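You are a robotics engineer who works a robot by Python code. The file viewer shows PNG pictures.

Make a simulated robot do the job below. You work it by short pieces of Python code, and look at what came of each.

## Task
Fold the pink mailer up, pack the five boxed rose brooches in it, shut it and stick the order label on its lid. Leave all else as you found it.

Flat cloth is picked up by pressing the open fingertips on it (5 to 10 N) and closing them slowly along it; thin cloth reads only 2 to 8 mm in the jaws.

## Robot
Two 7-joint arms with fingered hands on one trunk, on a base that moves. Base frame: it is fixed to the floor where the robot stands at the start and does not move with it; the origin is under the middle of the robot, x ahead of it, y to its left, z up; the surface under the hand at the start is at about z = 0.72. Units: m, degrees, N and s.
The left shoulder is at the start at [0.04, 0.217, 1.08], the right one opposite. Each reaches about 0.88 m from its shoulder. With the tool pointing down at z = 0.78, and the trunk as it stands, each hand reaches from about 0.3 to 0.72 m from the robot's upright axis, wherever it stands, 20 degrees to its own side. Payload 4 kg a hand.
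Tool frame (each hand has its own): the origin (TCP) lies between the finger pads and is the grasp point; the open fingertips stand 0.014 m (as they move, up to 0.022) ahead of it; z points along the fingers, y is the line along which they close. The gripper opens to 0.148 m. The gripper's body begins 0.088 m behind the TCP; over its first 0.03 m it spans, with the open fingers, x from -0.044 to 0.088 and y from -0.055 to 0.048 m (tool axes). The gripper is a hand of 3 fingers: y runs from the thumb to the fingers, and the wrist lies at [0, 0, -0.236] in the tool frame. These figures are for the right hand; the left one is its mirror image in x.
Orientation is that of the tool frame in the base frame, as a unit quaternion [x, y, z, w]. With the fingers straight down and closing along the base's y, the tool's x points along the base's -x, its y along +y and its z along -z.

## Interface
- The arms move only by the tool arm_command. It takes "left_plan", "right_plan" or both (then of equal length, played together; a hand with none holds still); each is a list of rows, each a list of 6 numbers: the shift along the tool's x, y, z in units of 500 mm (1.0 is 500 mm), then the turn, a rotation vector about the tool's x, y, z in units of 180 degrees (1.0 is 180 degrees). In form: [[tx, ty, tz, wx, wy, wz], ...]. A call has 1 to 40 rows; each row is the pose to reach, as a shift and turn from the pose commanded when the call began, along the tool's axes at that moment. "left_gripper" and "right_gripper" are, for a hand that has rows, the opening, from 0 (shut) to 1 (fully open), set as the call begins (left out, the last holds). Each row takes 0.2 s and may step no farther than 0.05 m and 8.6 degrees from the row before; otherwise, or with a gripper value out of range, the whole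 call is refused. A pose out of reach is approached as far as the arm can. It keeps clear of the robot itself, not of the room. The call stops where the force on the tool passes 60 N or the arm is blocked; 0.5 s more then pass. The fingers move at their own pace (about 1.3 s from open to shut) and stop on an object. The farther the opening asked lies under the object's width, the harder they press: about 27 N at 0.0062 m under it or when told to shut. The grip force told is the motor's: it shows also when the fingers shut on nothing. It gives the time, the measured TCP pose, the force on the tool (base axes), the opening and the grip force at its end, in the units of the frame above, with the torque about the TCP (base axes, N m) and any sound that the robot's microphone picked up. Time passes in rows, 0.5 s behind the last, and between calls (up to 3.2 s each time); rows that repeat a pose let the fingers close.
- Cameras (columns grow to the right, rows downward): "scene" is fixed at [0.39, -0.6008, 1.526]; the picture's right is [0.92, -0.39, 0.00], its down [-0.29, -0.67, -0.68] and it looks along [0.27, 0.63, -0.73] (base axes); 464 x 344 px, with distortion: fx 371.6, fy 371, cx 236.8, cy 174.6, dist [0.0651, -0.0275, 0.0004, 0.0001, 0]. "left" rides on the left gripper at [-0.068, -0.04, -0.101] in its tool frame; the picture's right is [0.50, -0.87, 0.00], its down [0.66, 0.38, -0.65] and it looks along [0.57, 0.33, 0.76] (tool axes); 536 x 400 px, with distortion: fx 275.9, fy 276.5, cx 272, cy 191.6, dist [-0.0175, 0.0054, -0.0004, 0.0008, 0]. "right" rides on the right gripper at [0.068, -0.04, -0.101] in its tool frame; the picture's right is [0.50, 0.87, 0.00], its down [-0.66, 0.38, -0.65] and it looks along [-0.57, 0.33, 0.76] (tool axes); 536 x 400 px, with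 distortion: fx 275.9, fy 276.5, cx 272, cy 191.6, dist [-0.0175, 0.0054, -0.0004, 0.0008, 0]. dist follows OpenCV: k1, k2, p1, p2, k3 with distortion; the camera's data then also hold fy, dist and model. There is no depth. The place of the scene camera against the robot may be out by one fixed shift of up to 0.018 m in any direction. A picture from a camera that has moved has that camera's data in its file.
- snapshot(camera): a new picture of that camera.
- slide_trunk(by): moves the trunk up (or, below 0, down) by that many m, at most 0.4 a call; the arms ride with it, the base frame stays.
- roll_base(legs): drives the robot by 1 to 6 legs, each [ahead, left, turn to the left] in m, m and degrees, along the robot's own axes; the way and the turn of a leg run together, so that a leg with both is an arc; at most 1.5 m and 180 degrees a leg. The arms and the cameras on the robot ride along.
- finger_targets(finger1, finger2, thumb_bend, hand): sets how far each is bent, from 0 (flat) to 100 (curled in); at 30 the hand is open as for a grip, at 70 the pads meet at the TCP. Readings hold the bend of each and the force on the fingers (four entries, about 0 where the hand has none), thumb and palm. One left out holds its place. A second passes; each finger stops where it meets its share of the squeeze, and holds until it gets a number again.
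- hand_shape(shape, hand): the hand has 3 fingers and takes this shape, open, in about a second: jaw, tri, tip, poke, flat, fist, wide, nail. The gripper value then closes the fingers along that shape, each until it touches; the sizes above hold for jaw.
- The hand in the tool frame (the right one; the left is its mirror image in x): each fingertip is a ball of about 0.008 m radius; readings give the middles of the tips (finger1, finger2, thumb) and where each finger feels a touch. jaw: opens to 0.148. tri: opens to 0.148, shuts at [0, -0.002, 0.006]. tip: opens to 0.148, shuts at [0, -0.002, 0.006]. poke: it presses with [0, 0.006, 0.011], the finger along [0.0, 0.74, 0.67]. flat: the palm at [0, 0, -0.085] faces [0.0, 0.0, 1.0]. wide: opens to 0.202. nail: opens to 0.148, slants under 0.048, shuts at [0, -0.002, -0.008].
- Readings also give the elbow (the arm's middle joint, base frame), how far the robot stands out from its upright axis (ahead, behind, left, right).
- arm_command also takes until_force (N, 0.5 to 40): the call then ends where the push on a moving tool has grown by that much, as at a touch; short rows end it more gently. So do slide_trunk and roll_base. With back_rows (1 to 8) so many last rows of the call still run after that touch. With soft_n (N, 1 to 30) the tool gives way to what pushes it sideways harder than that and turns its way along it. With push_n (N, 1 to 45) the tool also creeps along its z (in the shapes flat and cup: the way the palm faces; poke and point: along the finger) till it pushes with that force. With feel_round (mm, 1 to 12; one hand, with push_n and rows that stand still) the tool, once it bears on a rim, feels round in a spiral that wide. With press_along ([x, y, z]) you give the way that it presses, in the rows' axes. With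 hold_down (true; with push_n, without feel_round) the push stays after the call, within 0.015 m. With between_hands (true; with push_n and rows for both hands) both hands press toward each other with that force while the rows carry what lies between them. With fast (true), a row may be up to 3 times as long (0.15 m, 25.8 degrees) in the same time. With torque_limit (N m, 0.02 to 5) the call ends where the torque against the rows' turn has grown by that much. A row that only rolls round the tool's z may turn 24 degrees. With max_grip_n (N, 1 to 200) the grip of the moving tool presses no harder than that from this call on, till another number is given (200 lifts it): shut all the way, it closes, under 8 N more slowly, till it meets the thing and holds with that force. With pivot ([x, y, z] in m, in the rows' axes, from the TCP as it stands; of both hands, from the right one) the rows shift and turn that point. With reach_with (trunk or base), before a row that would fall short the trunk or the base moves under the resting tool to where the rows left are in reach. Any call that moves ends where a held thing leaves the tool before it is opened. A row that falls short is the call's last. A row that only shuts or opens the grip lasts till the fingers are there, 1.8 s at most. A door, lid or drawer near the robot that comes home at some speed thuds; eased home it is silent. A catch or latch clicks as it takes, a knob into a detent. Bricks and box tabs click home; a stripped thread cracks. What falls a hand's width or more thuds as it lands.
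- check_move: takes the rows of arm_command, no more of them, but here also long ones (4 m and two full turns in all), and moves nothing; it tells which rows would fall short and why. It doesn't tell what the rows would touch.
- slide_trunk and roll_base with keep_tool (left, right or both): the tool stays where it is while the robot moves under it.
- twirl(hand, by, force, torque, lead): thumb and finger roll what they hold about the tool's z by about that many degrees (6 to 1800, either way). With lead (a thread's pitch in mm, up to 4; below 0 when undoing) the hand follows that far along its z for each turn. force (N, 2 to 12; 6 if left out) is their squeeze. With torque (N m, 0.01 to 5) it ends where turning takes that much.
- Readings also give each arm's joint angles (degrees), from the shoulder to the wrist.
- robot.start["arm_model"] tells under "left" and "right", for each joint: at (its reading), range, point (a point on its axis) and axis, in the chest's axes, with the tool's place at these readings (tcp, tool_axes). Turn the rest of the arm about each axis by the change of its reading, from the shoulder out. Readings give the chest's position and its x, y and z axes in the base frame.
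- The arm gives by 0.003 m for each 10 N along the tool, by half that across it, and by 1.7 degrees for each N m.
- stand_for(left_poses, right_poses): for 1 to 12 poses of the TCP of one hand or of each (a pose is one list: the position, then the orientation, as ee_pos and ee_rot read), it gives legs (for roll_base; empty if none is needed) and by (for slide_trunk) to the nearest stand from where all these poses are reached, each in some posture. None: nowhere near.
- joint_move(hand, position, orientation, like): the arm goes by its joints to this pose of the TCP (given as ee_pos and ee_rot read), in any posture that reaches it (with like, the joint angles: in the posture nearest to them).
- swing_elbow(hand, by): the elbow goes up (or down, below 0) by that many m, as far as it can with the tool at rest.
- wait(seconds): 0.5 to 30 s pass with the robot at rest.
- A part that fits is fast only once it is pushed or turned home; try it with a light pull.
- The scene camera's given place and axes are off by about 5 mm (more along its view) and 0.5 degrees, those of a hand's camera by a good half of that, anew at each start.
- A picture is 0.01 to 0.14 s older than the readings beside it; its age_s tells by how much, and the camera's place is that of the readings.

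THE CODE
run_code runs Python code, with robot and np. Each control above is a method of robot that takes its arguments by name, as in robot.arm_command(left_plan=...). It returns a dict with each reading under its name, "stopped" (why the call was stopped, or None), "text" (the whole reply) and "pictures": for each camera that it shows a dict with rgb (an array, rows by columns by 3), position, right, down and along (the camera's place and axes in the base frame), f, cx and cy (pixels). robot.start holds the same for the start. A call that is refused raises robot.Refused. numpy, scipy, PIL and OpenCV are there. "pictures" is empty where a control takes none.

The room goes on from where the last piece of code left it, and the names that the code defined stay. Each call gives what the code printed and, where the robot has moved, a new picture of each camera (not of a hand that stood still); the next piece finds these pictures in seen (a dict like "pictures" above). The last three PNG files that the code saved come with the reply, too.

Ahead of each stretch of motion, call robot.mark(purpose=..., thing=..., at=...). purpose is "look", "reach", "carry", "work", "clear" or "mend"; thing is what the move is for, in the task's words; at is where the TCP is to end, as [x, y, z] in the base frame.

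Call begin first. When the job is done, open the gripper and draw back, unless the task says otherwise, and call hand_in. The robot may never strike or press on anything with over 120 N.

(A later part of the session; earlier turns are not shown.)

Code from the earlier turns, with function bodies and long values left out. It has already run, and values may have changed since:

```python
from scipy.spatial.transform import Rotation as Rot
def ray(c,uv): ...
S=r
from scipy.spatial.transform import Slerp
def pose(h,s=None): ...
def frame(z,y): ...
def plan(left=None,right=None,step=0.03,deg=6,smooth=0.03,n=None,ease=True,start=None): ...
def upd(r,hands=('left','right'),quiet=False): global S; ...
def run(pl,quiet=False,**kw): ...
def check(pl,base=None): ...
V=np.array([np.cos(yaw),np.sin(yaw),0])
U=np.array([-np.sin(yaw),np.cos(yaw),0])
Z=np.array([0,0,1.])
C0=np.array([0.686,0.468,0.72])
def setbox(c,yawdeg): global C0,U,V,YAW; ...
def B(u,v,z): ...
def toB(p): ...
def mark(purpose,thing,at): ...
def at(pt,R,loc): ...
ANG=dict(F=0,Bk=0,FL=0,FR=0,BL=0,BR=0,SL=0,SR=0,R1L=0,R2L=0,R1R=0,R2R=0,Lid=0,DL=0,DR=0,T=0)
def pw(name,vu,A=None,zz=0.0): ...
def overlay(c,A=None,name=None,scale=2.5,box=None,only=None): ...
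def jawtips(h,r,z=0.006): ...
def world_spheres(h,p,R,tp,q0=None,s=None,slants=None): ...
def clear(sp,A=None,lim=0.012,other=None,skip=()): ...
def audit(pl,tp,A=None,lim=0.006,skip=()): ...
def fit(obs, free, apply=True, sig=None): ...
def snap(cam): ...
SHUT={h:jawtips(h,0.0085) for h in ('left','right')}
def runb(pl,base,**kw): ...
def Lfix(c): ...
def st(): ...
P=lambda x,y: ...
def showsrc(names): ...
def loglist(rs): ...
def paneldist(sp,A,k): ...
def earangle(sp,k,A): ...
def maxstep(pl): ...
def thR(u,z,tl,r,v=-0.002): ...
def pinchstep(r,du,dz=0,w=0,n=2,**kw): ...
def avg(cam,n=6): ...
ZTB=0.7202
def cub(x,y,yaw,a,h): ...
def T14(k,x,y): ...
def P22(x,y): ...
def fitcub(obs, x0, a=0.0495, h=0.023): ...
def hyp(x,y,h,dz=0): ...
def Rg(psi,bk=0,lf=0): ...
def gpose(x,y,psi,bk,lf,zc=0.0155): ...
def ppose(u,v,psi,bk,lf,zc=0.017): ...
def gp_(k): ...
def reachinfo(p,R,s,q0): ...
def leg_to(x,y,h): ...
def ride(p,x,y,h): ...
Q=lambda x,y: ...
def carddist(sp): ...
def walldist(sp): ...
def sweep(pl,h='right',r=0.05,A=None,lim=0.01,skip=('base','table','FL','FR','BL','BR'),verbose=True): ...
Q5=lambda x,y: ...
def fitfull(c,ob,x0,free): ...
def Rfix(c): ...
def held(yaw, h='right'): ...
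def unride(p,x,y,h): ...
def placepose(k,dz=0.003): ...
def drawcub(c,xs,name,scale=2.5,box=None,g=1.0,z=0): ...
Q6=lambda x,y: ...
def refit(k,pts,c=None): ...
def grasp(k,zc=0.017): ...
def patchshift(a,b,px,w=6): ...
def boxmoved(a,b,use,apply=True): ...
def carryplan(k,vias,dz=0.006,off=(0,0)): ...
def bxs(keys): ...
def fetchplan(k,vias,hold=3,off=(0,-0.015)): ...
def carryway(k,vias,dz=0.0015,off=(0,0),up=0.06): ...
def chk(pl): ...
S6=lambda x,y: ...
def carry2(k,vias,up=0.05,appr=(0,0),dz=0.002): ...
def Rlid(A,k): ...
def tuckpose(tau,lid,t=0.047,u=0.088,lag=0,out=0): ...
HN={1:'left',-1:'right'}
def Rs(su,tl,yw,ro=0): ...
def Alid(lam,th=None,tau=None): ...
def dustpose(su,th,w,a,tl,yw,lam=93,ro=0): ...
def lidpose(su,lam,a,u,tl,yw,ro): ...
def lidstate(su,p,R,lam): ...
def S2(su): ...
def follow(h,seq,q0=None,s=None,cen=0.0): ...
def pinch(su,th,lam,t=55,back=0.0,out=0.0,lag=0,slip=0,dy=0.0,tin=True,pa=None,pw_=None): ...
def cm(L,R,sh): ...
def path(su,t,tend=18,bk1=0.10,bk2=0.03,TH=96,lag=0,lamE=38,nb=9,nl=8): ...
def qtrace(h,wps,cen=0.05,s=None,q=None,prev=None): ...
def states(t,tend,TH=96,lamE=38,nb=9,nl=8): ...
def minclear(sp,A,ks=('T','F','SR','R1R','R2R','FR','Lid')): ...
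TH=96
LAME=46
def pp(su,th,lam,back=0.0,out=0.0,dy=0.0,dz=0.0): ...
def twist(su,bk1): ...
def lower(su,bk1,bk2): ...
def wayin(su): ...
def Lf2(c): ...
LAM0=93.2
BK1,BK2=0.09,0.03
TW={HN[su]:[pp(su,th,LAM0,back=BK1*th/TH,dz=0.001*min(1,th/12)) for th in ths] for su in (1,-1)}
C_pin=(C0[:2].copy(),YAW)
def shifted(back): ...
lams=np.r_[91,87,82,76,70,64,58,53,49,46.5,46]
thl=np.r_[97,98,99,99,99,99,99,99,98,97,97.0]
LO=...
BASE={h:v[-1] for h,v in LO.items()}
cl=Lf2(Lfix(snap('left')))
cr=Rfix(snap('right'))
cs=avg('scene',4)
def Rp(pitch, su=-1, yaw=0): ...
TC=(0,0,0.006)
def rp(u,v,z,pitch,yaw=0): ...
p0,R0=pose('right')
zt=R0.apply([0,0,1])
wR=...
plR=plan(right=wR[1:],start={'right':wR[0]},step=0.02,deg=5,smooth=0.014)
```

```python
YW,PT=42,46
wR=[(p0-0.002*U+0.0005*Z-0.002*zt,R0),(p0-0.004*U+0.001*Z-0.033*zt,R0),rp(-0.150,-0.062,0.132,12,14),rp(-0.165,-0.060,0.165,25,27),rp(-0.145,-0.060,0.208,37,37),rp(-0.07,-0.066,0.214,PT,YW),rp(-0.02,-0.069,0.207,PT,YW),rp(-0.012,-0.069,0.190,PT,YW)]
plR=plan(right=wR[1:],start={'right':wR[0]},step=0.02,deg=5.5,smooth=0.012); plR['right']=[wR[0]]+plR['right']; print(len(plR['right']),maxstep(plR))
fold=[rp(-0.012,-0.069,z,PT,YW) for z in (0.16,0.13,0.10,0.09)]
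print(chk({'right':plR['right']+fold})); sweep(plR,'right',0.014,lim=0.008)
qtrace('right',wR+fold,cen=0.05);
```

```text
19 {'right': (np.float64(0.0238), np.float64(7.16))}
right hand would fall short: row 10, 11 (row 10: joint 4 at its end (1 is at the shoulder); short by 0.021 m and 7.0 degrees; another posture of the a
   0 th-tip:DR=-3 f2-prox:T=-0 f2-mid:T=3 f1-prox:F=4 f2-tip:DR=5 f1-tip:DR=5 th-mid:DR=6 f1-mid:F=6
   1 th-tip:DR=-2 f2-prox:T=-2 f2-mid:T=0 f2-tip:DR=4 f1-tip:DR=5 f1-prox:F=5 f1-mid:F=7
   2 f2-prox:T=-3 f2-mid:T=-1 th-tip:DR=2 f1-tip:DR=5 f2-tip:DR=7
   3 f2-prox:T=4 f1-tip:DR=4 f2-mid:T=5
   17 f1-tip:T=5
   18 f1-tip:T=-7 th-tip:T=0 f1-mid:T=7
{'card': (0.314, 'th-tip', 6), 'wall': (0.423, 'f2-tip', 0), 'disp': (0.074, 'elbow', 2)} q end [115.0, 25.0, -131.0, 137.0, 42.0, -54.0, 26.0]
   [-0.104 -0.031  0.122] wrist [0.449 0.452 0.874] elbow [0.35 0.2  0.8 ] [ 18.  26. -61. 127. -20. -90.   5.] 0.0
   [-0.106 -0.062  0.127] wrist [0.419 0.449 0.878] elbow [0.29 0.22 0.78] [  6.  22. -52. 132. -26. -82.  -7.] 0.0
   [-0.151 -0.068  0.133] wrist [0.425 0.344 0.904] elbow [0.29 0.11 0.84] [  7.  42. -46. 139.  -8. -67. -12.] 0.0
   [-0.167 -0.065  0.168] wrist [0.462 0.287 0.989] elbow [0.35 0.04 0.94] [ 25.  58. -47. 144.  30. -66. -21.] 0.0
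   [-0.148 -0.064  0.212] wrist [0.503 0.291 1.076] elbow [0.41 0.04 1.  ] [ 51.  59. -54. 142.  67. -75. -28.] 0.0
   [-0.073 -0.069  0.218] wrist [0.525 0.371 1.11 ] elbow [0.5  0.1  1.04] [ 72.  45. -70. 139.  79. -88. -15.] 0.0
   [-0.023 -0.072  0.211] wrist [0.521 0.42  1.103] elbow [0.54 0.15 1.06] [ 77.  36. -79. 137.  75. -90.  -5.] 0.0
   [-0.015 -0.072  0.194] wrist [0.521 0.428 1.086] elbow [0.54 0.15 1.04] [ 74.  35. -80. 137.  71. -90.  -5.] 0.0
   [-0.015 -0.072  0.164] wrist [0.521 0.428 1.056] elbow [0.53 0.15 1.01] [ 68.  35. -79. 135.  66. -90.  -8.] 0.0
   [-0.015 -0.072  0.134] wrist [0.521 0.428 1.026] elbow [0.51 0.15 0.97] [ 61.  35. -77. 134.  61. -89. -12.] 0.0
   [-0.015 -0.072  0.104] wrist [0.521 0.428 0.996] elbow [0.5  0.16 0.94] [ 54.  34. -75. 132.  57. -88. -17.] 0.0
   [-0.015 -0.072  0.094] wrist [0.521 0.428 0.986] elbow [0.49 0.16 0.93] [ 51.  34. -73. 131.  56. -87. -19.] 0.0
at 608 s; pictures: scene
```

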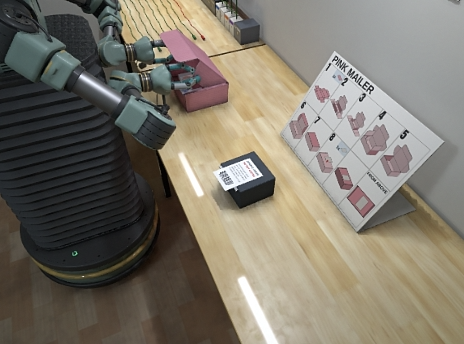

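```python
YW,PT=42,45
wR=[(p0-0.003*U+0.0005*Z-0.002*zt,R0),(p0-0.006*U+0.001*Z-0.034*zt,R0),rp(-0.150,-0.062,0.130,9,20),rp(-0.170,-0.050,0.160,17,42),rp(-0.150,-0.050,0.207,31,50),rp(-0.07,-0.064,0.214,42,45),rp(-0.02,-0.069,0.207,PT,YW),rp(-0.012,-0.069,0.199,PT,YW)]
plR=plan(right=wR[1:],start={'right':wR[0]},step=0.022,deg=6,smooth=0.012); plR['right']=[wR[0]]+plR['right']; print(len(plR['right']),maxstep(plR))
fold=[rp(-0.012,-0.069,z,PT,YW) for z in (0.16,0.13,0.10,0.09)]
print(chk({'right':plR['right']+fold})); sweep(plR,'right',0.014,lim=0.008)
qtrace('right',wR,cen=0.02);
print(toB(wR[-1][0]+wR[-1][1].apply(SHUT['right'])).round(4), toB(wR[-1][0]+wR[-1][1].apply(jawtips('right',0.014))).round(4))
```

```text
19 {'right': (np.float64(0.0265), np.float64(7.95))}
every row is in reach
   0 th-tip:DR=-2 f2-prox:T=-0 f2-mid:T=3 f2-tip:DR=4 f1-prox:F=4 f1-tip:DR=4 f1-mid:F=6 th-mid:DR=7
   1 f2-prox:T=-2 th-tip:DR=-1 f2-mid:T=-0 f2-tip:DR=3 f1-tip:DR=3 f1-prox:F=6 f1-mid:F=7
   2 f2-prox:T=-1 f2-mid:T=0 f1-tip:DR=5 th-tip:DR=6
   3 f1-tip:DR=4 f2-prox:T=7 f2-mid:T=7
   18 f1-tip:T=2
{'card': (0.294, 'th-prox', 9), 'wall': (0.423, 'f2-tip', 0), 'disp': (0.074, 'elbow', 2)} q end [123.0, 20.0, -139.0, 137.0, 32.0, -49.0, 38.0]
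   [-0.105 -0.031  0.122] wrist [0.449 0.451 0.874] elbow [0.4  0.18 0.84] [  30.   30.  -76.  127.  -13. -103.   21.] 0.0
   [-0.108 -0.063  0.127] wrist [0.418 0.447 0.878] elbow [0.34 0.19 0.8 ] [ 16.  28. -65. 132. -21. -96.   8.] 0.0
   [-0.152 -0.068  0.131] wrist [0.43  0.319 0.89 ] elbow [0.33 0.06 0.9 ] [ 19.  53. -63. 136. -21. -61.   6.] 0.0
   [-0.174 -0.054  0.162] wrist [0.497 0.227 0.953] elbow [0.34 0.   1.02] [ 42.  70. -71. 131.  -0. -22. -14.] 0.0
   [-0.154 -0.053  0.21 ] wrist [0.535 0.244 1.054] elbow [0.39 0.01 1.09] [ 77.  69. -91. 133.  61. -33. -52.] 0.0
   [-0.073 -0.067  0.218] wrist [0.525 0.356 1.098] elbow [0.49 0.08 1.07] [ 76.  49. -79. 139.  70. -74. -20.] 0.0
   [-0.023 -0.072  0.211] wrist [0.519 0.418 1.1  ] elbow [0.54 0.14 1.06] [ 77.  37. -80. 138.  73. -89.  -5.] 0.0
   [-0.015 -0.072  0.203] wrist [0.519 0.426 1.092] elbow [0.54 0.15 1.05] [ 75.  35. -80. 137.  71. -90.  -4.] 0.0
[[-0.0123 -0.0757  0.1938]
 [-0.0054 -0.068   0.2042]
 [-0.0183 -0.0633  0.199 ]] [[-0.0125 -0.0801  0.1904]
 [-0.0011 -0.0673  0.2076]
 [-0.0224 -0.0596  0.199 ]]
at 608 s; pictures: scene
```

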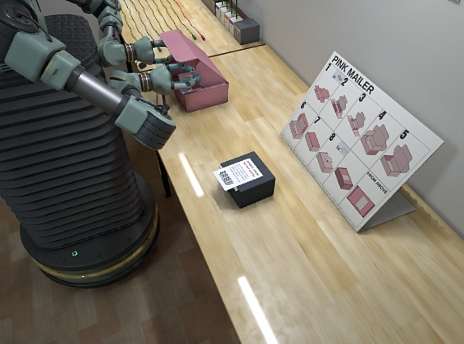

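```python
def Rq(pitch,fingers_front=True,side=0,yaw=0):
    t=np.radians(pitch); z=np.cos(t)*V-np.sin(t)*Z; y=np.sin(t)*V+np.cos(t)*Z
    R=frame(z,-y if fingers_front else y)
    return Rot.from_euler('z',yaw,degrees=True)*R*Rot.from_euler('y',side,degrees=True)
for ff in (True,False):
    R=Rq(69,ff); sl=Slerp([0,1],Rot.concatenate([R0,R])); print(ff,'turn',np.degrees((R*R0.inv()).magnitude()))
    w=[wR[0],wR[1],at(B(-0.155,-0.060,0.132),sl(0.15),TC),at(B(-0.175,-0.04,0.17),sl(0.4),TC),at(B(-0.15,-0.03,0.225),sl(0.7),TC),at(B(-0.06,-0.035,0.23),sl(0.95),TC),at(B(0,-0.04,0.2),R,TC),at(B(0,-0.04,0.11),R,TC),at(B(0,-0.06,0.06),R,TC)]
    pl=plan(right=w,step=0.02,deg=5); print(chk(pl)); qtrace('right',w,cen=0.02)
```

```text
True turn 106.98507439962243
right hand would fall short: row 9, 10, 11, 12, 13, 14, 15, 16, 17, 18, 19 (row 9: joint 4 at its end (1 is at the shoulder); short by 0.009 m and 5.0
   [-0.105 -0.031  0.122] wrist [0.449 0.451 0.874] elbow [0.4  0.18 0.84] [  30.   30.  -76.  127.  -13. -103.   21.] 0.0
   [-0.108 -0.063  0.127] wrist [0.418 0.447 0.878] elbow [0.34 0.19 0.8 ] [ 16.  28. -65. 132. -21. -96.   8.] 0.0
   [-0.156 -0.066  0.134] wrist [0.423 0.372 0.916] elbow [0.33 0.12 0.84] [ 16.  40. -56. 141.  -4. -88. -10.] 0.0
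   [-0.176 -0.045  0.173] wrist [0.474 0.326 1.013] elbow [0.4  0.07 0.93] [ 35.  50. -52. 144.  41. -95. -30.] 0.0071
   [-0.151 -0.034  0.23 ] wrist [0.539 0.358 1.133] elbow [0.5  0.09 1.06] [  75.   47.  -69.  136.   88. -107.  -40.] 0.0
   [-0.06  -0.037  0.235] wrist [0.582 0.484 1.174] elbow [0.57 0.21 1.18] [ 100.   26.  -92.  120.  108. -105.  -50.] 0.0
   [ 0.    -0.042  0.206] wrist [0.585 0.554 1.148] elbow [0.59 0.28 1.18] [ 100.   14.  -98.  112.  108. -102.  -50.] 0.0
   [ 0.    -0.042  0.116] wrist [0.585 0.554 1.058] elbow [0.59 0.28 1.1 ] [  87.   14.  -99.  111.   95. -102.  -49.] 0.0
   [-0.    -0.062  0.066] wrist [0.565 0.554 1.008] elbow [0.59 0.28 1.05] [  79.   14. -100.  112.   88. -105.  -46.] 0.0
False turn 103.6777239271768
right hand would fall short: row 13, 14, 15, 16, 17, 18, 19, 20, 21, 22, 23, 24, 25, 26, 27, 28, 29, 30, 31 (row 13: the arm would meet the robot's bo
   [-0.105 -0.031  0.122] wrist [0.449 0.451 0.874] elbow [0.4  0.18 0.84] [  30.   30.  -76.  127.  -13. -103.   21.] 0.0
   [-0.108 -0.063  0.127] wrist [0.418 0.447 0.878] elbow [0.34 0.19 0.8 ] [ 16.  28. -65. 132. -21. -96.   8.] 0.0
   [-0.154 -0.066  0.134] wrist [0.423 0.426 0.917] elbow [0.29 0.22 0.78] [  6.  22. -45. 139. -10. -97.   2.] 0.0
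   [-0.174 -0.045  0.173] wrist [0.473 0.431 1.015] elbow [0.34 0.38 0.77] [  13.   -5.  -21.  142.   13. -124.   -4.] 0.0
   [-0.149 -0.034  0.23 ] wrist [0.538 0.449 1.134] elbow [0.45 0.48 0.87] [  36.  -23.   -1.  133.   26. -164.   20.] 0.0687
   [-0.06  -0.037  0.235] wrist [0.582 0.504 1.174] elbow [0.51 0.48 0.92] [  48.  -23.   10.  127.    4. -164.   31.] 0.2777
   [ 0.    -0.042  0.206] wrist [0.585 0.554 1.148] elbow [0.47 0.48 0.89] [  41.  -23.    3.  122.    8. -164.   45.] 0.2969
   [ 0.    -0.042  0.116] wrist [0.585 0.554 1.058] elbow [0.4  0.49 0.83] [  25.  -23.  -12.  112.   40. -164.   73.] 0.0974
   [-0.    -0.062  0.066] wrist [0.565 0.554 1.008] elbow [0.37 0.49 0.82] [  19.  -23.  -21.  112.   46. -161.   81.] 0.0077
at 608 s; pictures: scene
```

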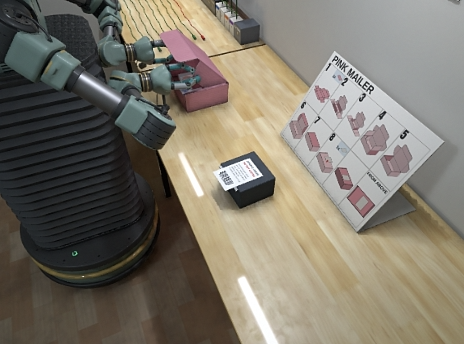

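```python
rT=0.055; gT=(2*rT-0.016)/0.148; RT=Rq(72,True); UT=-0.012
FM=(0,0.5*rT,0.006)
def tuckpt(lam,tau,t,u=UT): return pw('T',[(0.302+t,u)],Alid(lam,90,tau),-0.0098)[0]
def tpose(lam,tau,t,up=0.0): return at(tuckpt(lam,tau,t)+up*Z,RT,FM)
Rm=Rp(36,-1,58); sl=Slerp([0,1],Rot.concatenate([Rm,RT]))
w1=[(p0-0.006*U+0.001*Z-0.034*zt,R0),rp(-0.150,-0.062,0.130,9,18),rp(-0.180,-0.045,0.155,18,38)]
w2=[at(B(-0.185,-0.025,0.215),Rm,TC),at(B(-0.12,-0.03,0.245),sl(0.55),TC),tpose(46,51,0.05,0.035),tpose(46,51,0.05,0.006)]
first=(p0-0.003*U+0.0005*Z-0.002*zt,R0)
plR1=plan(right=w1,start={'right':first},step=0.022,deg=6,smooth=0.012,ease=False); plR1['right']=[first]+plR1['right']
plR2=plan(right=w2,start={'right':w1[-1]},step=0.03,deg=6,smooth=0.02)
print(len(plR1['right']),len(plR2['right']),maxstep({'right':plR1['right']+plR2['right']}))
FS=[(46,58.5,0.051),(42,72,0.049),(37,86,0.046),(32,95,0.044),(27,99,0.043),(22,99,0.042)]
fold=[tpose(*s) for s in FS]
print(chk({'right':plR1['right']+plR2['right']+fold}))
sweep(plR1,'right',0.014,lim=0.006); audit(plR2,{'right':jawtips('right',rT)},lim=0.012)
qtrace('right',w1+w2+fold,cen=0.02)
for s,(p,R) in zip(FS,fold):
    A=Alid(s[0],90,s[1]); print(s,toB(p+R.apply(jawtips('right',rT))).round(3).tolist(),'tip',toB(pw('T',[(0.371,0)],A))[0].round(4),clear(world_spheres('right',p,R,jawtips('right',rT)),A,0.012))
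```

```text
10 16 {'right': (np.float64(0.0264), np.float64(7.6))}
every row is in reach
   0 th-tip:DR=-2 f2-prox:T=-0 f2-mid:T=3 f2-tip:DR=4 f1-prox:F=4 f1-tip:DR=4
   1 f2-prox:T=-3 f2-mid:T=-1 th-tip:DR=-0 f1-tip:DR=3 f2-tip:DR=4
   2 f2-prox:T=4 f1-tip:DR=5 f2-mid:T=5
{'card': (0.286, 'th-prox', 9), 'wall': (0.423, 'f2-tip', 0), 'disp': (0.074, 'elbow', 2)} q end [99.0, 62.0, -144.0, 132.0, -36.0, -46.0, 47.0]
audit 16 rows:
  15 r: f1-tip:T=5 f2-tip:T=5
   [-0.108 -0.063  0.127] wrist [0.418 0.447 0.878] elbow [0.38 0.17 0.83] [  25.   31.  -76.  132.  -15. -106.   19.] 0.0
   [-0.152 -0.068  0.131] wrist [0.428 0.327 0.89 ] elbow [0.35 0.06 0.91] [ 25.  53. -71. 137. -21. -69.  12.] 0.0
   [-0.184 -0.049  0.157] wrist [0.493 0.231 0.952] elbow [0.35 0.   1.02] [ 43.  70. -74. 132.  -3. -28.  -8.] 0.0
   [-0.189 -0.028  0.219] wrist [0.591 0.203 1.079] elbow [0.4  0.01 1.12] [  91.   69. -100.  119.  107.  -33.  -97.] 0.0
   [-0.122 -0.032  0.25 ] wrist [0.607 0.348 1.178] elbow [0.5  0.09 1.15] [ 96.  47. -87. 121. 107. -81. -68.] 0.0
   [-0.012 -0.046  0.238] wrist [0.593 0.543 1.184] elbow [0.58 0.26 1.21] [ 105.   16.  -97.  111.  116. -101.  -54.] 0.0
   [-0.012 -0.046  0.209] wrist [0.593 0.543 1.155] elbow [0.59 0.27 1.19] [ 101.   16.  -98.  112.  111. -100.  -53.] 0.0
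   [-0.012 -0.047  0.196] wrist [0.592 0.543 1.142] elbow [0.59 0.27 1.18] [  99.   16.  -98.  112.  110. -101.  -52.] 0.0
   [-0.012 -0.05   0.174] wrist [0.589 0.542 1.12 ] elbow [0.59 0.27 1.16] [  96.   16.  -98.  113.  106. -101.  -51.] 0.0
   [-0.012 -0.048  0.151] wrist [0.591 0.542 1.098] elbow [0.59 0.27 1.14] [  93.   16.  -98.  112.  103. -101.  -51.] 0.0
   [-0.012 -0.047  0.134] wrist [0.592 0.543 1.081] elbow [0.59 0.27 1.12] [  90.   16.  -98.  112.  101. -102.  -51.] 0.0
   [-0.012 -0.047  0.12 ] wrist [0.592 0.542 1.066] elbow [0.59 0.27 1.1 ] [  87.   16.  -98.  111.   98. -103.  -51.] 0.0
   [-0.012 -0.049  0.107] wrist [0.59  0.542 1.053] elbow [0.59 0.27 1.09] [  85.   16.  -98.  111.   97. -103.  -51.] 0.0
(46, 58.5, 0.051) [[-0.06, -0.071, 0.182], [0.036, -0.071, 0.182], [-0.012, 0.007, 0.207]] tip [-0.     -0.0869  0.1681] f1-tip:T=-0 f2-tip:T=-0
(42, 72, 0.049) [[-0.06, -0.074, 0.16], [0.036, -0.074, 0.16], [-0.012, 0.004, 0.185]] tip [ 0.     -0.0866  0.1411] f1-tip:T=-1 f2-tip:T=-1
(37, 86, 0.046) [[-0.06, -0.073, 0.137], [0.036, -0.073, 0.137], [-0.012, 0.006, 0.163]] tip [-0.     -0.0804  0.1134] f1-tip:T=-1 f2-tip:T=-1
(32, 95, 0.044) [[-0.06, -0.071, 0.12], [0.036, -0.071, 0.12], [-0.012, 0.007, 0.145]] tip [ 0.     -0.0739  0.0932] f1-tip:T=-1 f2-tip:T=-1 th-tip:Lid=8
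(27, 99, 0.043) [[-0.06, -0.072, 0.105], [0.036, -0.072, 0.105], [-0.012, 0.007, 0.131]] tip [-0.     -0.0703  0.0777] f1-tip:T=-1 f2-tip:T=-1 th-tip:Lid=4
(22, 99, 0.042) [[-0.06, -0.073, 0.093], [0.036, -0.073, 0.093], [-0.012, 0.005, 0.118]] tip [ 0.     -0.0699  0.0642] f1-tip:T=-1 f2-tip:T=-1 th-tip:Lid=-0 f2-tip:F=11 f1-tip:F=11 f1-mid:T=11 f2-mid:T=11
at 608 s; pictures: scene
```

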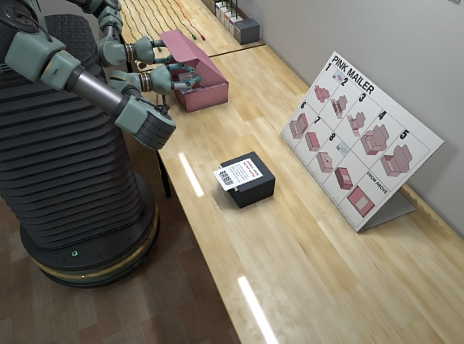

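```python
Rm=Rp(44,-1,42); sl=Slerp([0,1],Rot.concatenate([Rm,RT]))
w1=[(p0-0.006*U+0.001*Z-0.034*zt,R0),rp(-0.148,-0.061,0.130,9,12),rp(-0.172,-0.030,0.150,22,26),rp(-0.172,-0.008,0.195,44,42),at(B(-0.135,-0.018,0.232),sl(0.4),TC)]
w2=[tpose(46,51,0.05,0.04),tpose(46,51,0.05,0.005)]
plR1=plan(right=w1,start={'right':first},step=0.025,deg=6,smooth=0.014,ease=False); plR1['right']=[first]+plR1['right']
plR2=plan(right=w2,start={'right':w1[-1]},step=0.025,deg=6,smooth=0.025)
print(len(plR1['right']),len(plR2['right']),maxstep({'right':plR1['right']+plR2['right']}))
print(chk({'right':plR1['right']+plR2['right']+fold}))
sweep(plR1,'right',0.014,lim=0.008); audit(plR2,{'right':jawtips('right',rT)},lim=0.015)
qtrace('right',w1+w2,cen=0.02);
```

```text
17 8 {'right': (np.float64(0.0244), np.float64(7.14))}
every row is in reach
   0 th-tip:DR=-2 f2-prox:T=-0 f2-mid:T=3 f2-tip:DR=4 f1-prox:F=4 f1-tip:DR=4 f1-mid:F=6 th-mid:DR=7
   1 f2-prox:T=-3 f2-mid:T=-2 th-tip:DR=2 f1-tip:DR=3 f2-tip:DR=5
   2 f1-tip:DR=5
{'card': (0.28, 'th-prox', 11), 'wall': (0.395, 'th-prox', 15), 'disp': (0.074, 'elbow', 1)} q end [135.0, 32.0, -147.0, 123.0, 88.0, -26.0, -57.0]
audit 8 rows:
  7 r: f1-tip:T=4 f2-tip:T=4
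   [-0.108 -0.063  0.127] wrist [0.418 0.447 0.878] elbow [0.38 0.17 0.83] [  25.   31.  -76.  132.  -15. -106.   19.] 0.0
   [-0.149 -0.067  0.131] wrist [0.422 0.353 0.89 ] elbow [0.35 0.08 0.88] [ 22.  48. -68. 137. -18. -78.  10.] 0.0
   [-0.174 -0.035  0.152] wrist [0.486 0.282 0.963] elbow [0.37 0.03 0.98] [ 39.  62. -67. 137.  14. -56.  -8.] 0.0
   [-0.175 -0.011  0.199] wrist [0.581 0.266 1.085] elbow [0.43 0.03 1.07] [ 72.  61. -75. 125.  80. -60. -48.] 0.0
   [-0.137 -0.02   0.237] wrist [0.6   0.338 1.159] elbow [0.5  0.08 1.11] [ 87.  49. -78. 123. 100. -86. -52.] 0.0
   [-0.012 -0.046  0.243] wrist [0.593 0.543 1.189] elbow [0.58 0.26 1.21] [ 104.   16.  -95.  111.  117. -103.  -54.] 0.0
   [-0.012 -0.046  0.208] wrist [0.593 0.543 1.154] elbow [0.59 0.27 1.19] [ 101.   16.  -98.  112.  111. -101.  -53.] 0.0
at 608 s; pictures: scene
```

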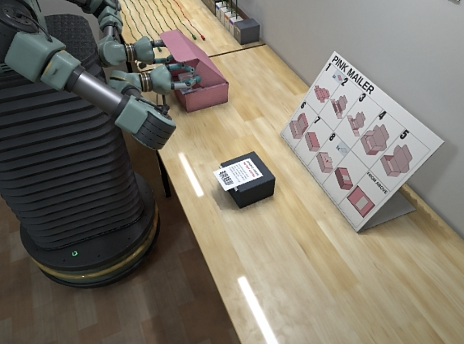

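```python
mark('clear','the pink mailer\'s right dust flap',plR1['right'][5][0])
r=upd(robot.arm_command(right_plan=[[0]*6],right_gripper=0.10),('right',)); st()
if S['right_gripper_width']>0.011 and S['right_finger forces'][4]<4:
    mark('reach','the pink mailer\'s tuck',w2[-1][0])
    r=run(plR1); st()
    if not r['stopped']:
        r=run(plR2,right_gripper=gT); st()
cl=Lf2(Lfix(snap('left'))); cr=Rfix(snap('right')); cs=avg('scene',4)
overlay(cl,None,'l.png',only=['Bk','Lid','T','DL','DR','SL','F','R1L','R1R'])
overlay(cr,None,'r.png',only=['Bk','Lid','T','DL','DR','SR','F','R1L','R1R'])
overlay(cs,None,'s.png',6,(100,0,300,190),only=['base','F','Bk','Lid','T','SR','DR']);
```

```text
t 609.4 stopped: None {}
  right pos [0.6857, 0.4546, 0.8432] F [0.1, -1.4, -0.5] M [0.02, -0.04, 0.02] w 0.0146 gf 0.0 ff [0.0, 0.0, 0.0, 0.0, 0.3, 0.1] q [49.7, 30.9, -100.8, 127.3, 5.2, -125.6, 49.1]
   | left_mean force: [-1.48, 1.22, 2.74]
   | left_touch: [-, -, [0.0001, -0.0041, 0.0053]]
   | right_mean force: [-0.3, -1.41, 0.09]
   | right_touch: [-, -, [0.0001, -0.0083, 0.0055]]
   | right joints allow a turn about the tool's z of: [180.0, -280.0]
t 609.4 None []
l F [ 0.8 -0.5  2.9] ff [0.0, 0.1, 0.0, 0.1, 24.3, 0.1] tips [[0.1032, -0.0261, 0.1147], [0.1026, -0.0245, 0.1246], [0.1163, -0.0245, 0.1176]] touch [None, None, [0.1109, -0.0243, 0.1181]]
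r F [-1.4  0.1 -0.5] ff [0.0, 0.0, 0.0, 0.0, 0.3, 0.1] tips [[-0.0962, -0.0243, 0.112], [-0.0959, -0.0221, 0.1311], [-0.1179, -0.0228, 0.1199]] touch [None, None, [-0.1103, -0.0232, 0.1202]]
t 613.4 stopped: None {}
  right pos [0.6945, 0.4194, 0.9567] F [-0.6, 0.7, 0.4] M [0.04, -0.01, 0.0] w 0.0138 gf 0.3 ff [0.1, 0.1, 0.0, 0.0, 0.0, 0.1] q [129.0, 40.2, -135.6, 124.3, 89.7, -39.5, -55.9]
   | left_touch: [-, -, [-0.0005, -0.0037, 0.0046]]
   | right joints allow a turn about the tool's z of: [230.0, -110.0]
t 613.4 None []
l F [1.3 0.5 2.2] ff [0.0, 0.1, 0.0, 0.0, 24.0, 0.0] tips [[0.1033, -0.026, 0.1145], [0.1026, -0.0244, 0.1244], [0.1163, -0.0244, 0.1175]] touch [None, None, [0.1104, -0.0249, 0.1175]]
r F [ 0.7 -0.6  0.4] ff [0.1, 0.1, 0.0, 0.0, 0.0, 0.1] tips [[-0.1416, -0.0284, 0.2216], [-0.1213, -0.0193, 0.2342], [-0.1429, -0.0055, 0.2333]] touch []
t 616.1 stopped: None {}
  right pos [0.6671, 0.5432, 0.9313] F [0.1, -0.1, -0.2] M [0.02, -0.01, -0.02] w 0.0937 gf 0.0 ff [0.0, 0.4, 0.1, 0.0, 0.0, 0.0] q [123.2, 8.8, -123.8, 113.0, 110.4, -65.0, -64.4]
   | left_touch: [-, -, [0.0, -0.0035, 0.0049]]
   | right_touch: [-, [-0.0471, 0.0321, 0.0149], -]
   | right joints allow a turn about the tool's z of: [250.0, -120.0]
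t 616.1 None []
l F [ 0.5 -0.3  1.1] ff [0.0, 0.1, 0.2, 0.0, 23.6, 0.0] tips [[0.1041, -0.0258, 0.1151], [0.1035, -0.0242, 0.125], [0.1171, -0.0241, 0.1181]] touch [None, None, [0.1111, -0.0243, 0.1186]]
r F [-0.1  0.1 -0.2] ff [0.0, 0.4, 0.1, 0.0, 0.0, 0.0] tips [[-0.061, -0.0687, 0.1956], [0.0335, -0.0696, 0.1955], [-0.0136, 0.0091, 0.2207]] touch [None, [0.034, -0.0713, 0.1852], None]
at 616 s; pictures: scene, right, l.png, r.png, s.png
```

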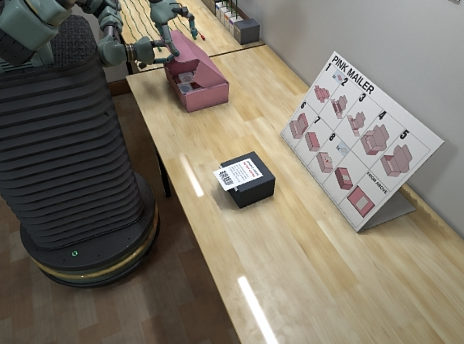

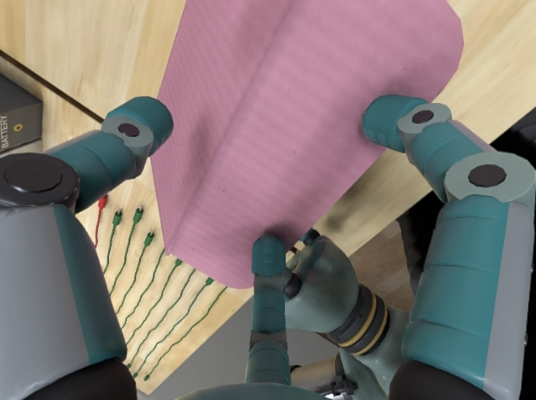

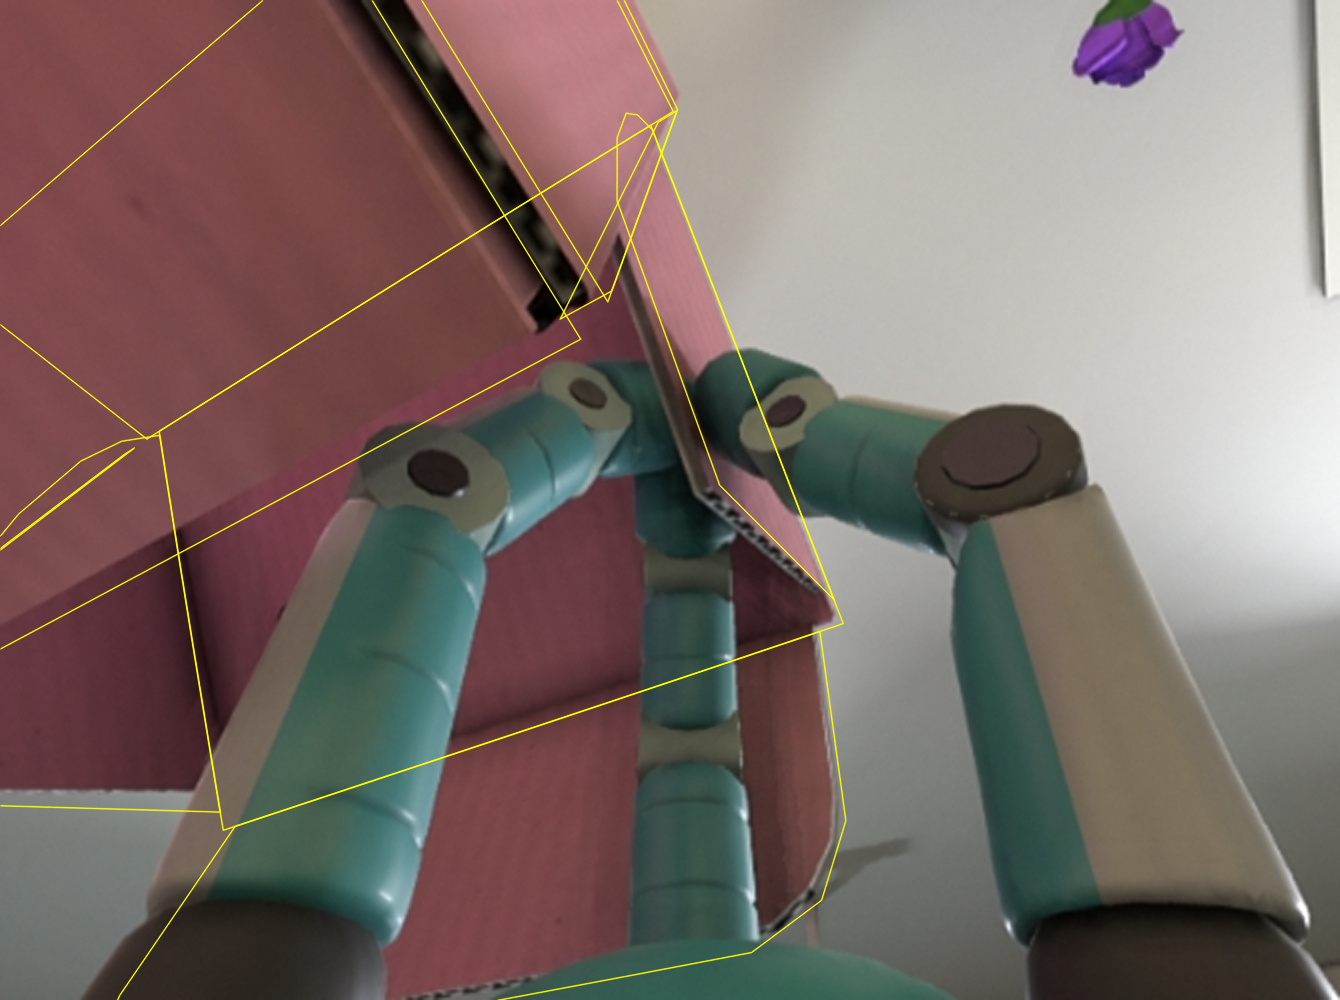

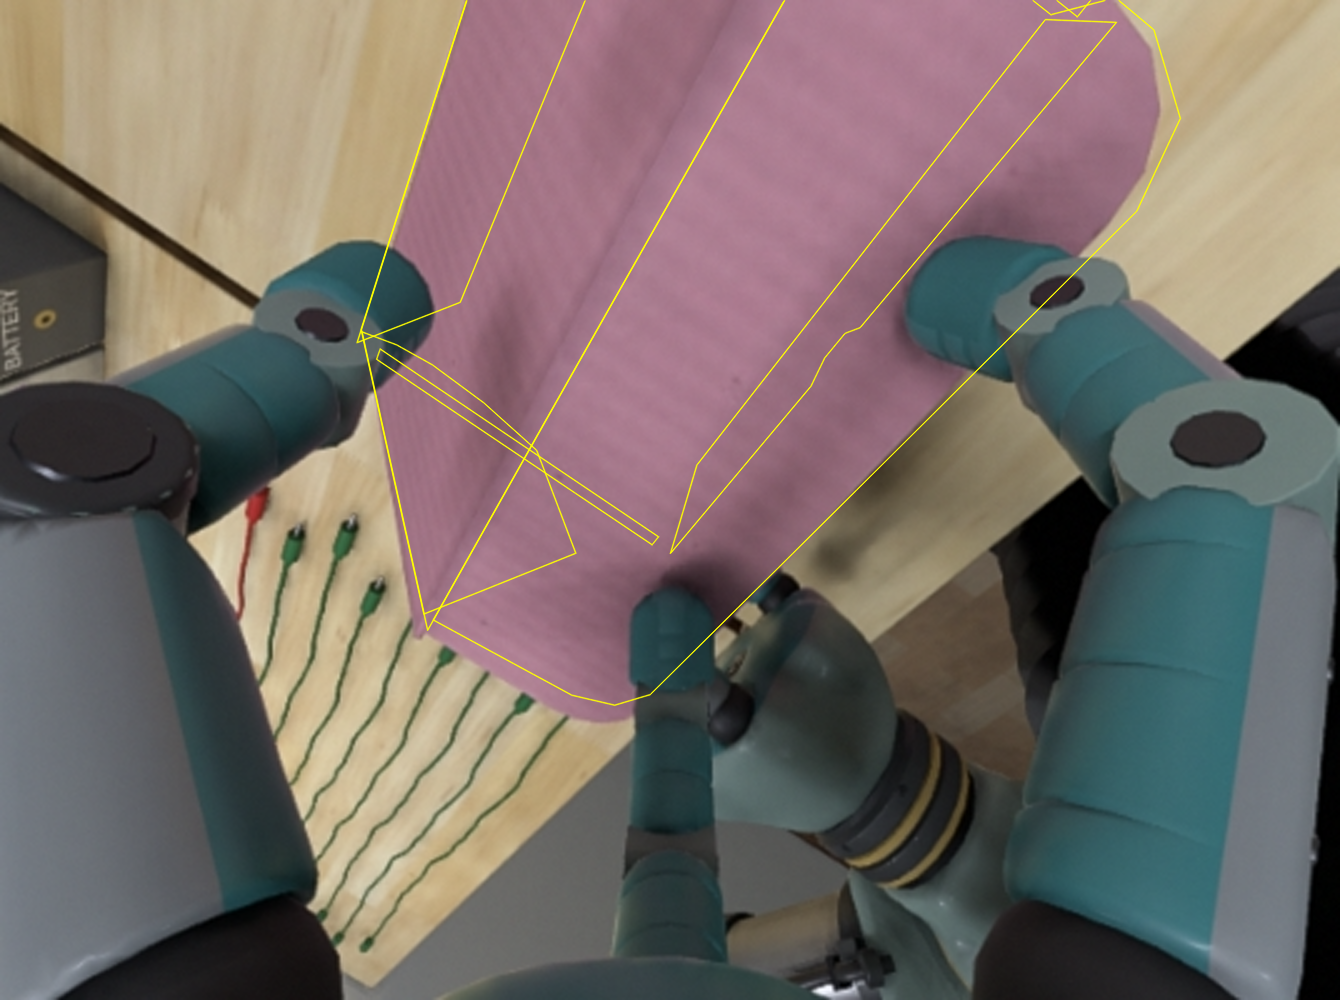

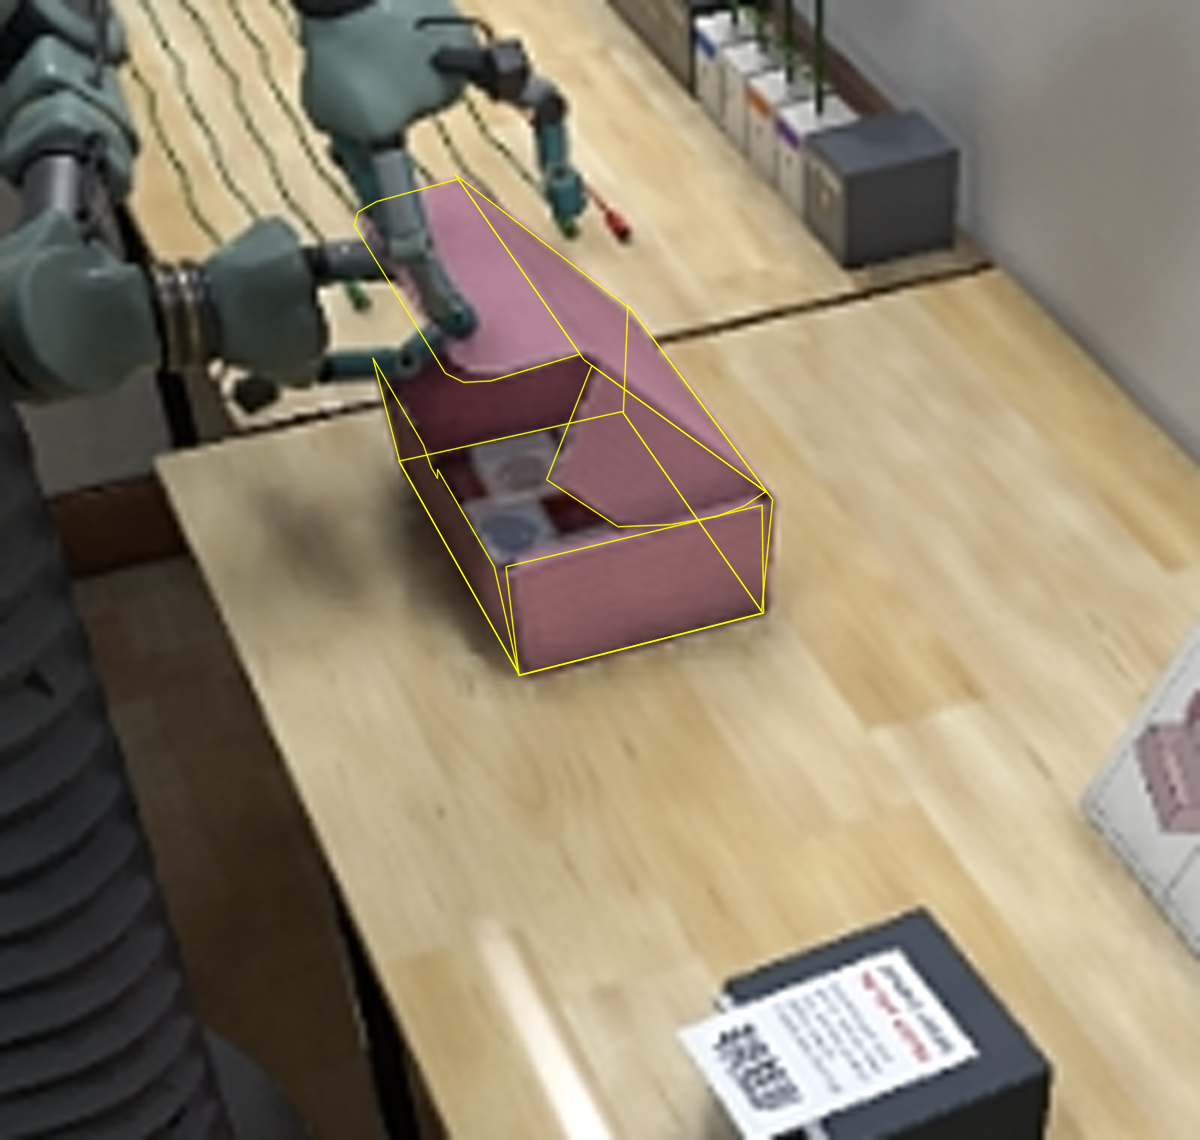

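```python
obs=[(cr,P(418,637),'Lid',(0.302,0.111),-0.0018),(cr,P(1160,108),'T',(0.365,-0.099),-0.0018),(cr,P(1145,172),'T',(0.371,-0.086),-0.0018),(cr,P(1150,47),'T',(0.352,-0.105),-0.0018),
 (cr,P(950,395),'T',[(0.371,-0.086),(0.371,0.086)],-0.0018),(cr,P(760,590),'T',[(0.371,-0.086),(0.371,0.086)],-0.0018),(cr,P(468,0),'Lid',[(0.1523,-0.111),(0.1523,0.111)],-0.0018),
 (cs,S6(521,678),'base',(-0.0775,-0.1215),-0.0018),(cs,S6(767,612),'base',(0.0775,-0.1215),-0.0018),(cs,S6(585,347),'Lid',(0.302,-0.111),-0.0018),(cs,S6(775,497),'Bk',(0.1523,-0.1185),-0.0018),
 (cl,P(832,612),'Lid',(0.302,0.111)),(cl,P(680,97),'Bk',(0.1523,0.1185))]
fit(obs,['x','y','yaw','Lid','T'],apply=False)
def backstop(pitch,yaw,r,u,z,lam=40):
    R=Rp(pitch,1,yaw); A=Alid(lam,90,80)
    for v in np.arange(0.16,0.06,-0.001):
        p,_=at(B(u,v,z),R,(0,0.5*r,0.006)); sp=world_spheres('left',p,R,jawtips('left',r))
        d=min((paneldist(sp,A,k) for k in ('Bk','Lid')),key=lambda x:x[0])
        if d[0]<0: break
    out=[]
    for f in ('f1','f2'):
        idx=[i for i,n in enumerate(sp[0]) if n.startswith(f)]; s2=([sp[0][i] for i in idx],sp[1][idx],sp[2][idx])
        dd=min((paneldist(s2,A,k) for k in ('Bk','Lid')),key=lambda x:x[0]); out.append((round(dd[0]*1000),dd[1],dd[2].tolist()))
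    w=p+R.apply([0,0,-0.236]); return p,R,v,out,np.linalg.norm(w-[0.235,0.77,1.12]),clear(sp,Alid(47,90,60),0.012,skip=('Bk',))
for pitch in (55,70):
    for yaw in (-65,-80,-90):
        for r_ in (0.04,0.055):
            o=backstop(pitch,yaw,r_,-0.01,0.042); print(pitch,yaw,r_,'v',round(o[2],3),o[3],round(o[4],3),o[5])
```

```text
fit [0.7128 0.5571] 1.76 {'Lid': 51.2, 'T': 55.2} res [ 5.4 -3.   4.4  1.2 -6.3 11.2 -1.  -8.1 -2.7 -3.1 -3.1  0.1  0.1  0.
  0.4  0.   2.2  0.4  0.1  3.3  5.1 -2.   5.1]
55 -65 0.04 v 0.135 [(0, 'f1-prox', [0.052, 0.094, 0.055]), (45, 'f2-mid', [-0.027, 0.139, 0.089])] 0.596 f1-prox:Lid=0
55 -65 0.055 v 0.133 [(0, 'f1-prox', [0.059, 0.094, 0.054]), (50, 'f2-mid', [-0.032, 0.142, 0.095])] 0.601 f1-prox:Lid=3 f1-tip:table=8
55 -80 0.04 v 0.117 [(-1, 'f1-prox', [0.061, 0.094, 0.055]), (24, 'f2-mid', [-0.028, 0.118, 0.083])] 0.613 f1-prox:Lid=1
55 -80 0.055 v 0.114 [(0, 'f1-prox', [0.067, 0.095, 0.054]), (25, 'f2-tip', [-0.042, 0.12, 0.079])] 0.617 f1-prox:Lid=4 f1-tip:table=8
55 -90 0.04 v 0.105 [(0, 'f1-prox', [0.064, 0.094, 0.055]), (9, 'f2-tip', [-0.031, 0.104, 0.078])] 0.625 f1-prox:Lid=3 f2-tip:Lid=9 f2-mid:Lid=9
55 -90 0.055 v 0.1 [(0, 'f1-prox', [0.069, 0.094, 0.054]), (5, 'f2-tip', [-0.046, 0.1, 0.074])] 0.627 f1-prox:Lid=4 f2-tip:Lid=6 f1-tip:table=8 f2-mid:Lid=10
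70 -65 0.04 v 0.134 [(-1, 'f1-prox', [0.047, 0.096, 0.073]), (48, 'f2-mid', [-0.038, 0.143, 0.083])] 0.622 f1-prox:Lid=-0 f1-mid:Lid=1
70 -65 0.055 v 0.132 [(-1, 'f1-prox', [0.054, 0.096, 0.074]), (52, 'f2-mid', [-0.044, 0.146, 0.087])] 0.625 f1-prox:Lid=-1 f1-mid:Lid=1
70 -80 0.04 v 0.118 [(-1, 'f1-prox', [0.055, 0.096, 0.073]), (25, 'f2-mid', [-0.039, 0.119, 0.083])] 0.627 f1-prox:Lid=-0 f1-mid:Lid=1
70 -80 0.055 v 0.115 [(0, 'f1-prox', [0.061, 0.097, 0.074]), (26, 'f2-mid', [-0.046, 0.121, 0.08])] 0.631 f1-prox:Lid=0 f1-mid:Lid=2
70 -90 0.04 v 0.107 [(0, 'f1-prox', [0.058, 0.096, 0.073]), (10, 'f2-mid', [-0.039, 0.103, 0.083])] 0.631 f1-prox:Lid=0 f1-mid:Lid=2 f2-mid:Lid=10 f2-tip:Lid=11
70 -90 0.055 v 0.102 [(0, 'f1-prox', [0.063, 0.096, 0.074]), (7, 'f2-tip', [-0.049, 0.102, 0.075])] 0.633 f1-prox:Lid=-0 f1-mid:Lid=1 f2-tip:Lid=7 f2-mid:Lid=7
at 616 s; pictures: none, as the robot has not moved
```

```python
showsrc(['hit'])
def Rb(pitch,yaw,beta): return Rot.from_rotvec(np.radians(beta)*-U)*Rp(pitch,1,yaw)
print((Rb(60,-90,10).apply([0,0,1])).round(2))
def backstop(R,r,u,z,lam=40):
    A=Alid(lam,90,80)
    for v in np.arange(0.16,0.06,-0.001):
        p,_=at(B(u,v,z),R,(0,0.5*r,0.006)); sp=world_spheres('left',p,R,jawtips('left',r))
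        d=min((paneldist(sp,A,k) for k in ('Bk','Lid')),key=lambda x:x[0])
        if d[0]<0: break
    out=[]
    for f in ('f1','f2'):
        idx=[i for i,n in enumerate(sp[0]) if n.startswith(f)]; s2=([sp[0][i] for i in idx],sp[1][idx],sp[2][idx])
        dd=min((paneldist(s2,A,k) for k in ('Bk','Lid')),key=lambda x:x[0]); out.append((round(dd[0]*1000),dd[1],dd[2].tolist()))
    w=p+R.apply([0,0,-0.236]); return p,R,v,out,np.linalg.norm(w-[0.235,0.77,1.12]),clear(sp,Alid(47,90,60),0.012,skip=('Bk',))
for pitch in (60,70):
    for beta in (0,6):
        for yaw in (-91,-95):
            o=backstop(Rb(pitch,yaw,beta),0.045,-0.02,0.04); print(pitch,yaw,beta,'v',round(o[2],3),o[3],round(o[4],3),o[5])
for px in (S6(848,268),S6(955,245),S6(806,222)):
    d=ray(cs,[px])[0]; print('battery',(cs['position']+d*(ZTB-cs['position'][2])/d[2]).round(3))
```

```text
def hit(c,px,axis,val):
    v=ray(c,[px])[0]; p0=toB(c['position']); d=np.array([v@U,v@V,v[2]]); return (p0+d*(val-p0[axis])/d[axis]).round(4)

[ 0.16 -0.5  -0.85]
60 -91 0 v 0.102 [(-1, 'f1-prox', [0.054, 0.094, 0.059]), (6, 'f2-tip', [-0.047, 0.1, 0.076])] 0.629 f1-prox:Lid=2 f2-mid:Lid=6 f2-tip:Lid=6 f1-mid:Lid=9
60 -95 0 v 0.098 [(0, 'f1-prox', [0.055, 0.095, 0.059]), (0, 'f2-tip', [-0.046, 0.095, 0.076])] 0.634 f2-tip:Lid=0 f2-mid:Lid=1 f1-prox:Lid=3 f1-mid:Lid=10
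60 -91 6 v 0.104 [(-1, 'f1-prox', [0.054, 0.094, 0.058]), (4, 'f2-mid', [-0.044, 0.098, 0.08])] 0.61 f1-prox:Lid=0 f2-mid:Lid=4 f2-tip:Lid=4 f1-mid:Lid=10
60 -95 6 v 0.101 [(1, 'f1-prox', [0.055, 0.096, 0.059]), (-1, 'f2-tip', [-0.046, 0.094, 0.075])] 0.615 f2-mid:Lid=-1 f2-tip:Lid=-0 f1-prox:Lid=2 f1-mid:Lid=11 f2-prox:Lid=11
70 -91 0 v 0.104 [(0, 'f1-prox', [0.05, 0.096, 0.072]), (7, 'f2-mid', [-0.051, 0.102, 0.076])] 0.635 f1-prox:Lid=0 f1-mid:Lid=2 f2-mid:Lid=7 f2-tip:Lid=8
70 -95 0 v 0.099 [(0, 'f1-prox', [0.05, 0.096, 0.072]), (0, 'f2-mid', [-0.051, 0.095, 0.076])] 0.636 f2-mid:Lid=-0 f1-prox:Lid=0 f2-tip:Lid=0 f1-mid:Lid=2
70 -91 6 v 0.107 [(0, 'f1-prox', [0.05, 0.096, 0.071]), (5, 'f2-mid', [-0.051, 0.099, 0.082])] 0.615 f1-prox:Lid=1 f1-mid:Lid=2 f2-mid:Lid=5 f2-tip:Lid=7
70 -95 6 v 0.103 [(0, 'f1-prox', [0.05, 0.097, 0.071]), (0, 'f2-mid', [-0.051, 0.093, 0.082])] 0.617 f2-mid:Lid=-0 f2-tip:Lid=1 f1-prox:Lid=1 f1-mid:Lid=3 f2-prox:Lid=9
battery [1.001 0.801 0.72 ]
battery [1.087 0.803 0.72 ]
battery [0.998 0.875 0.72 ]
at 616 s; pictures: none, as the robot has not moved
```

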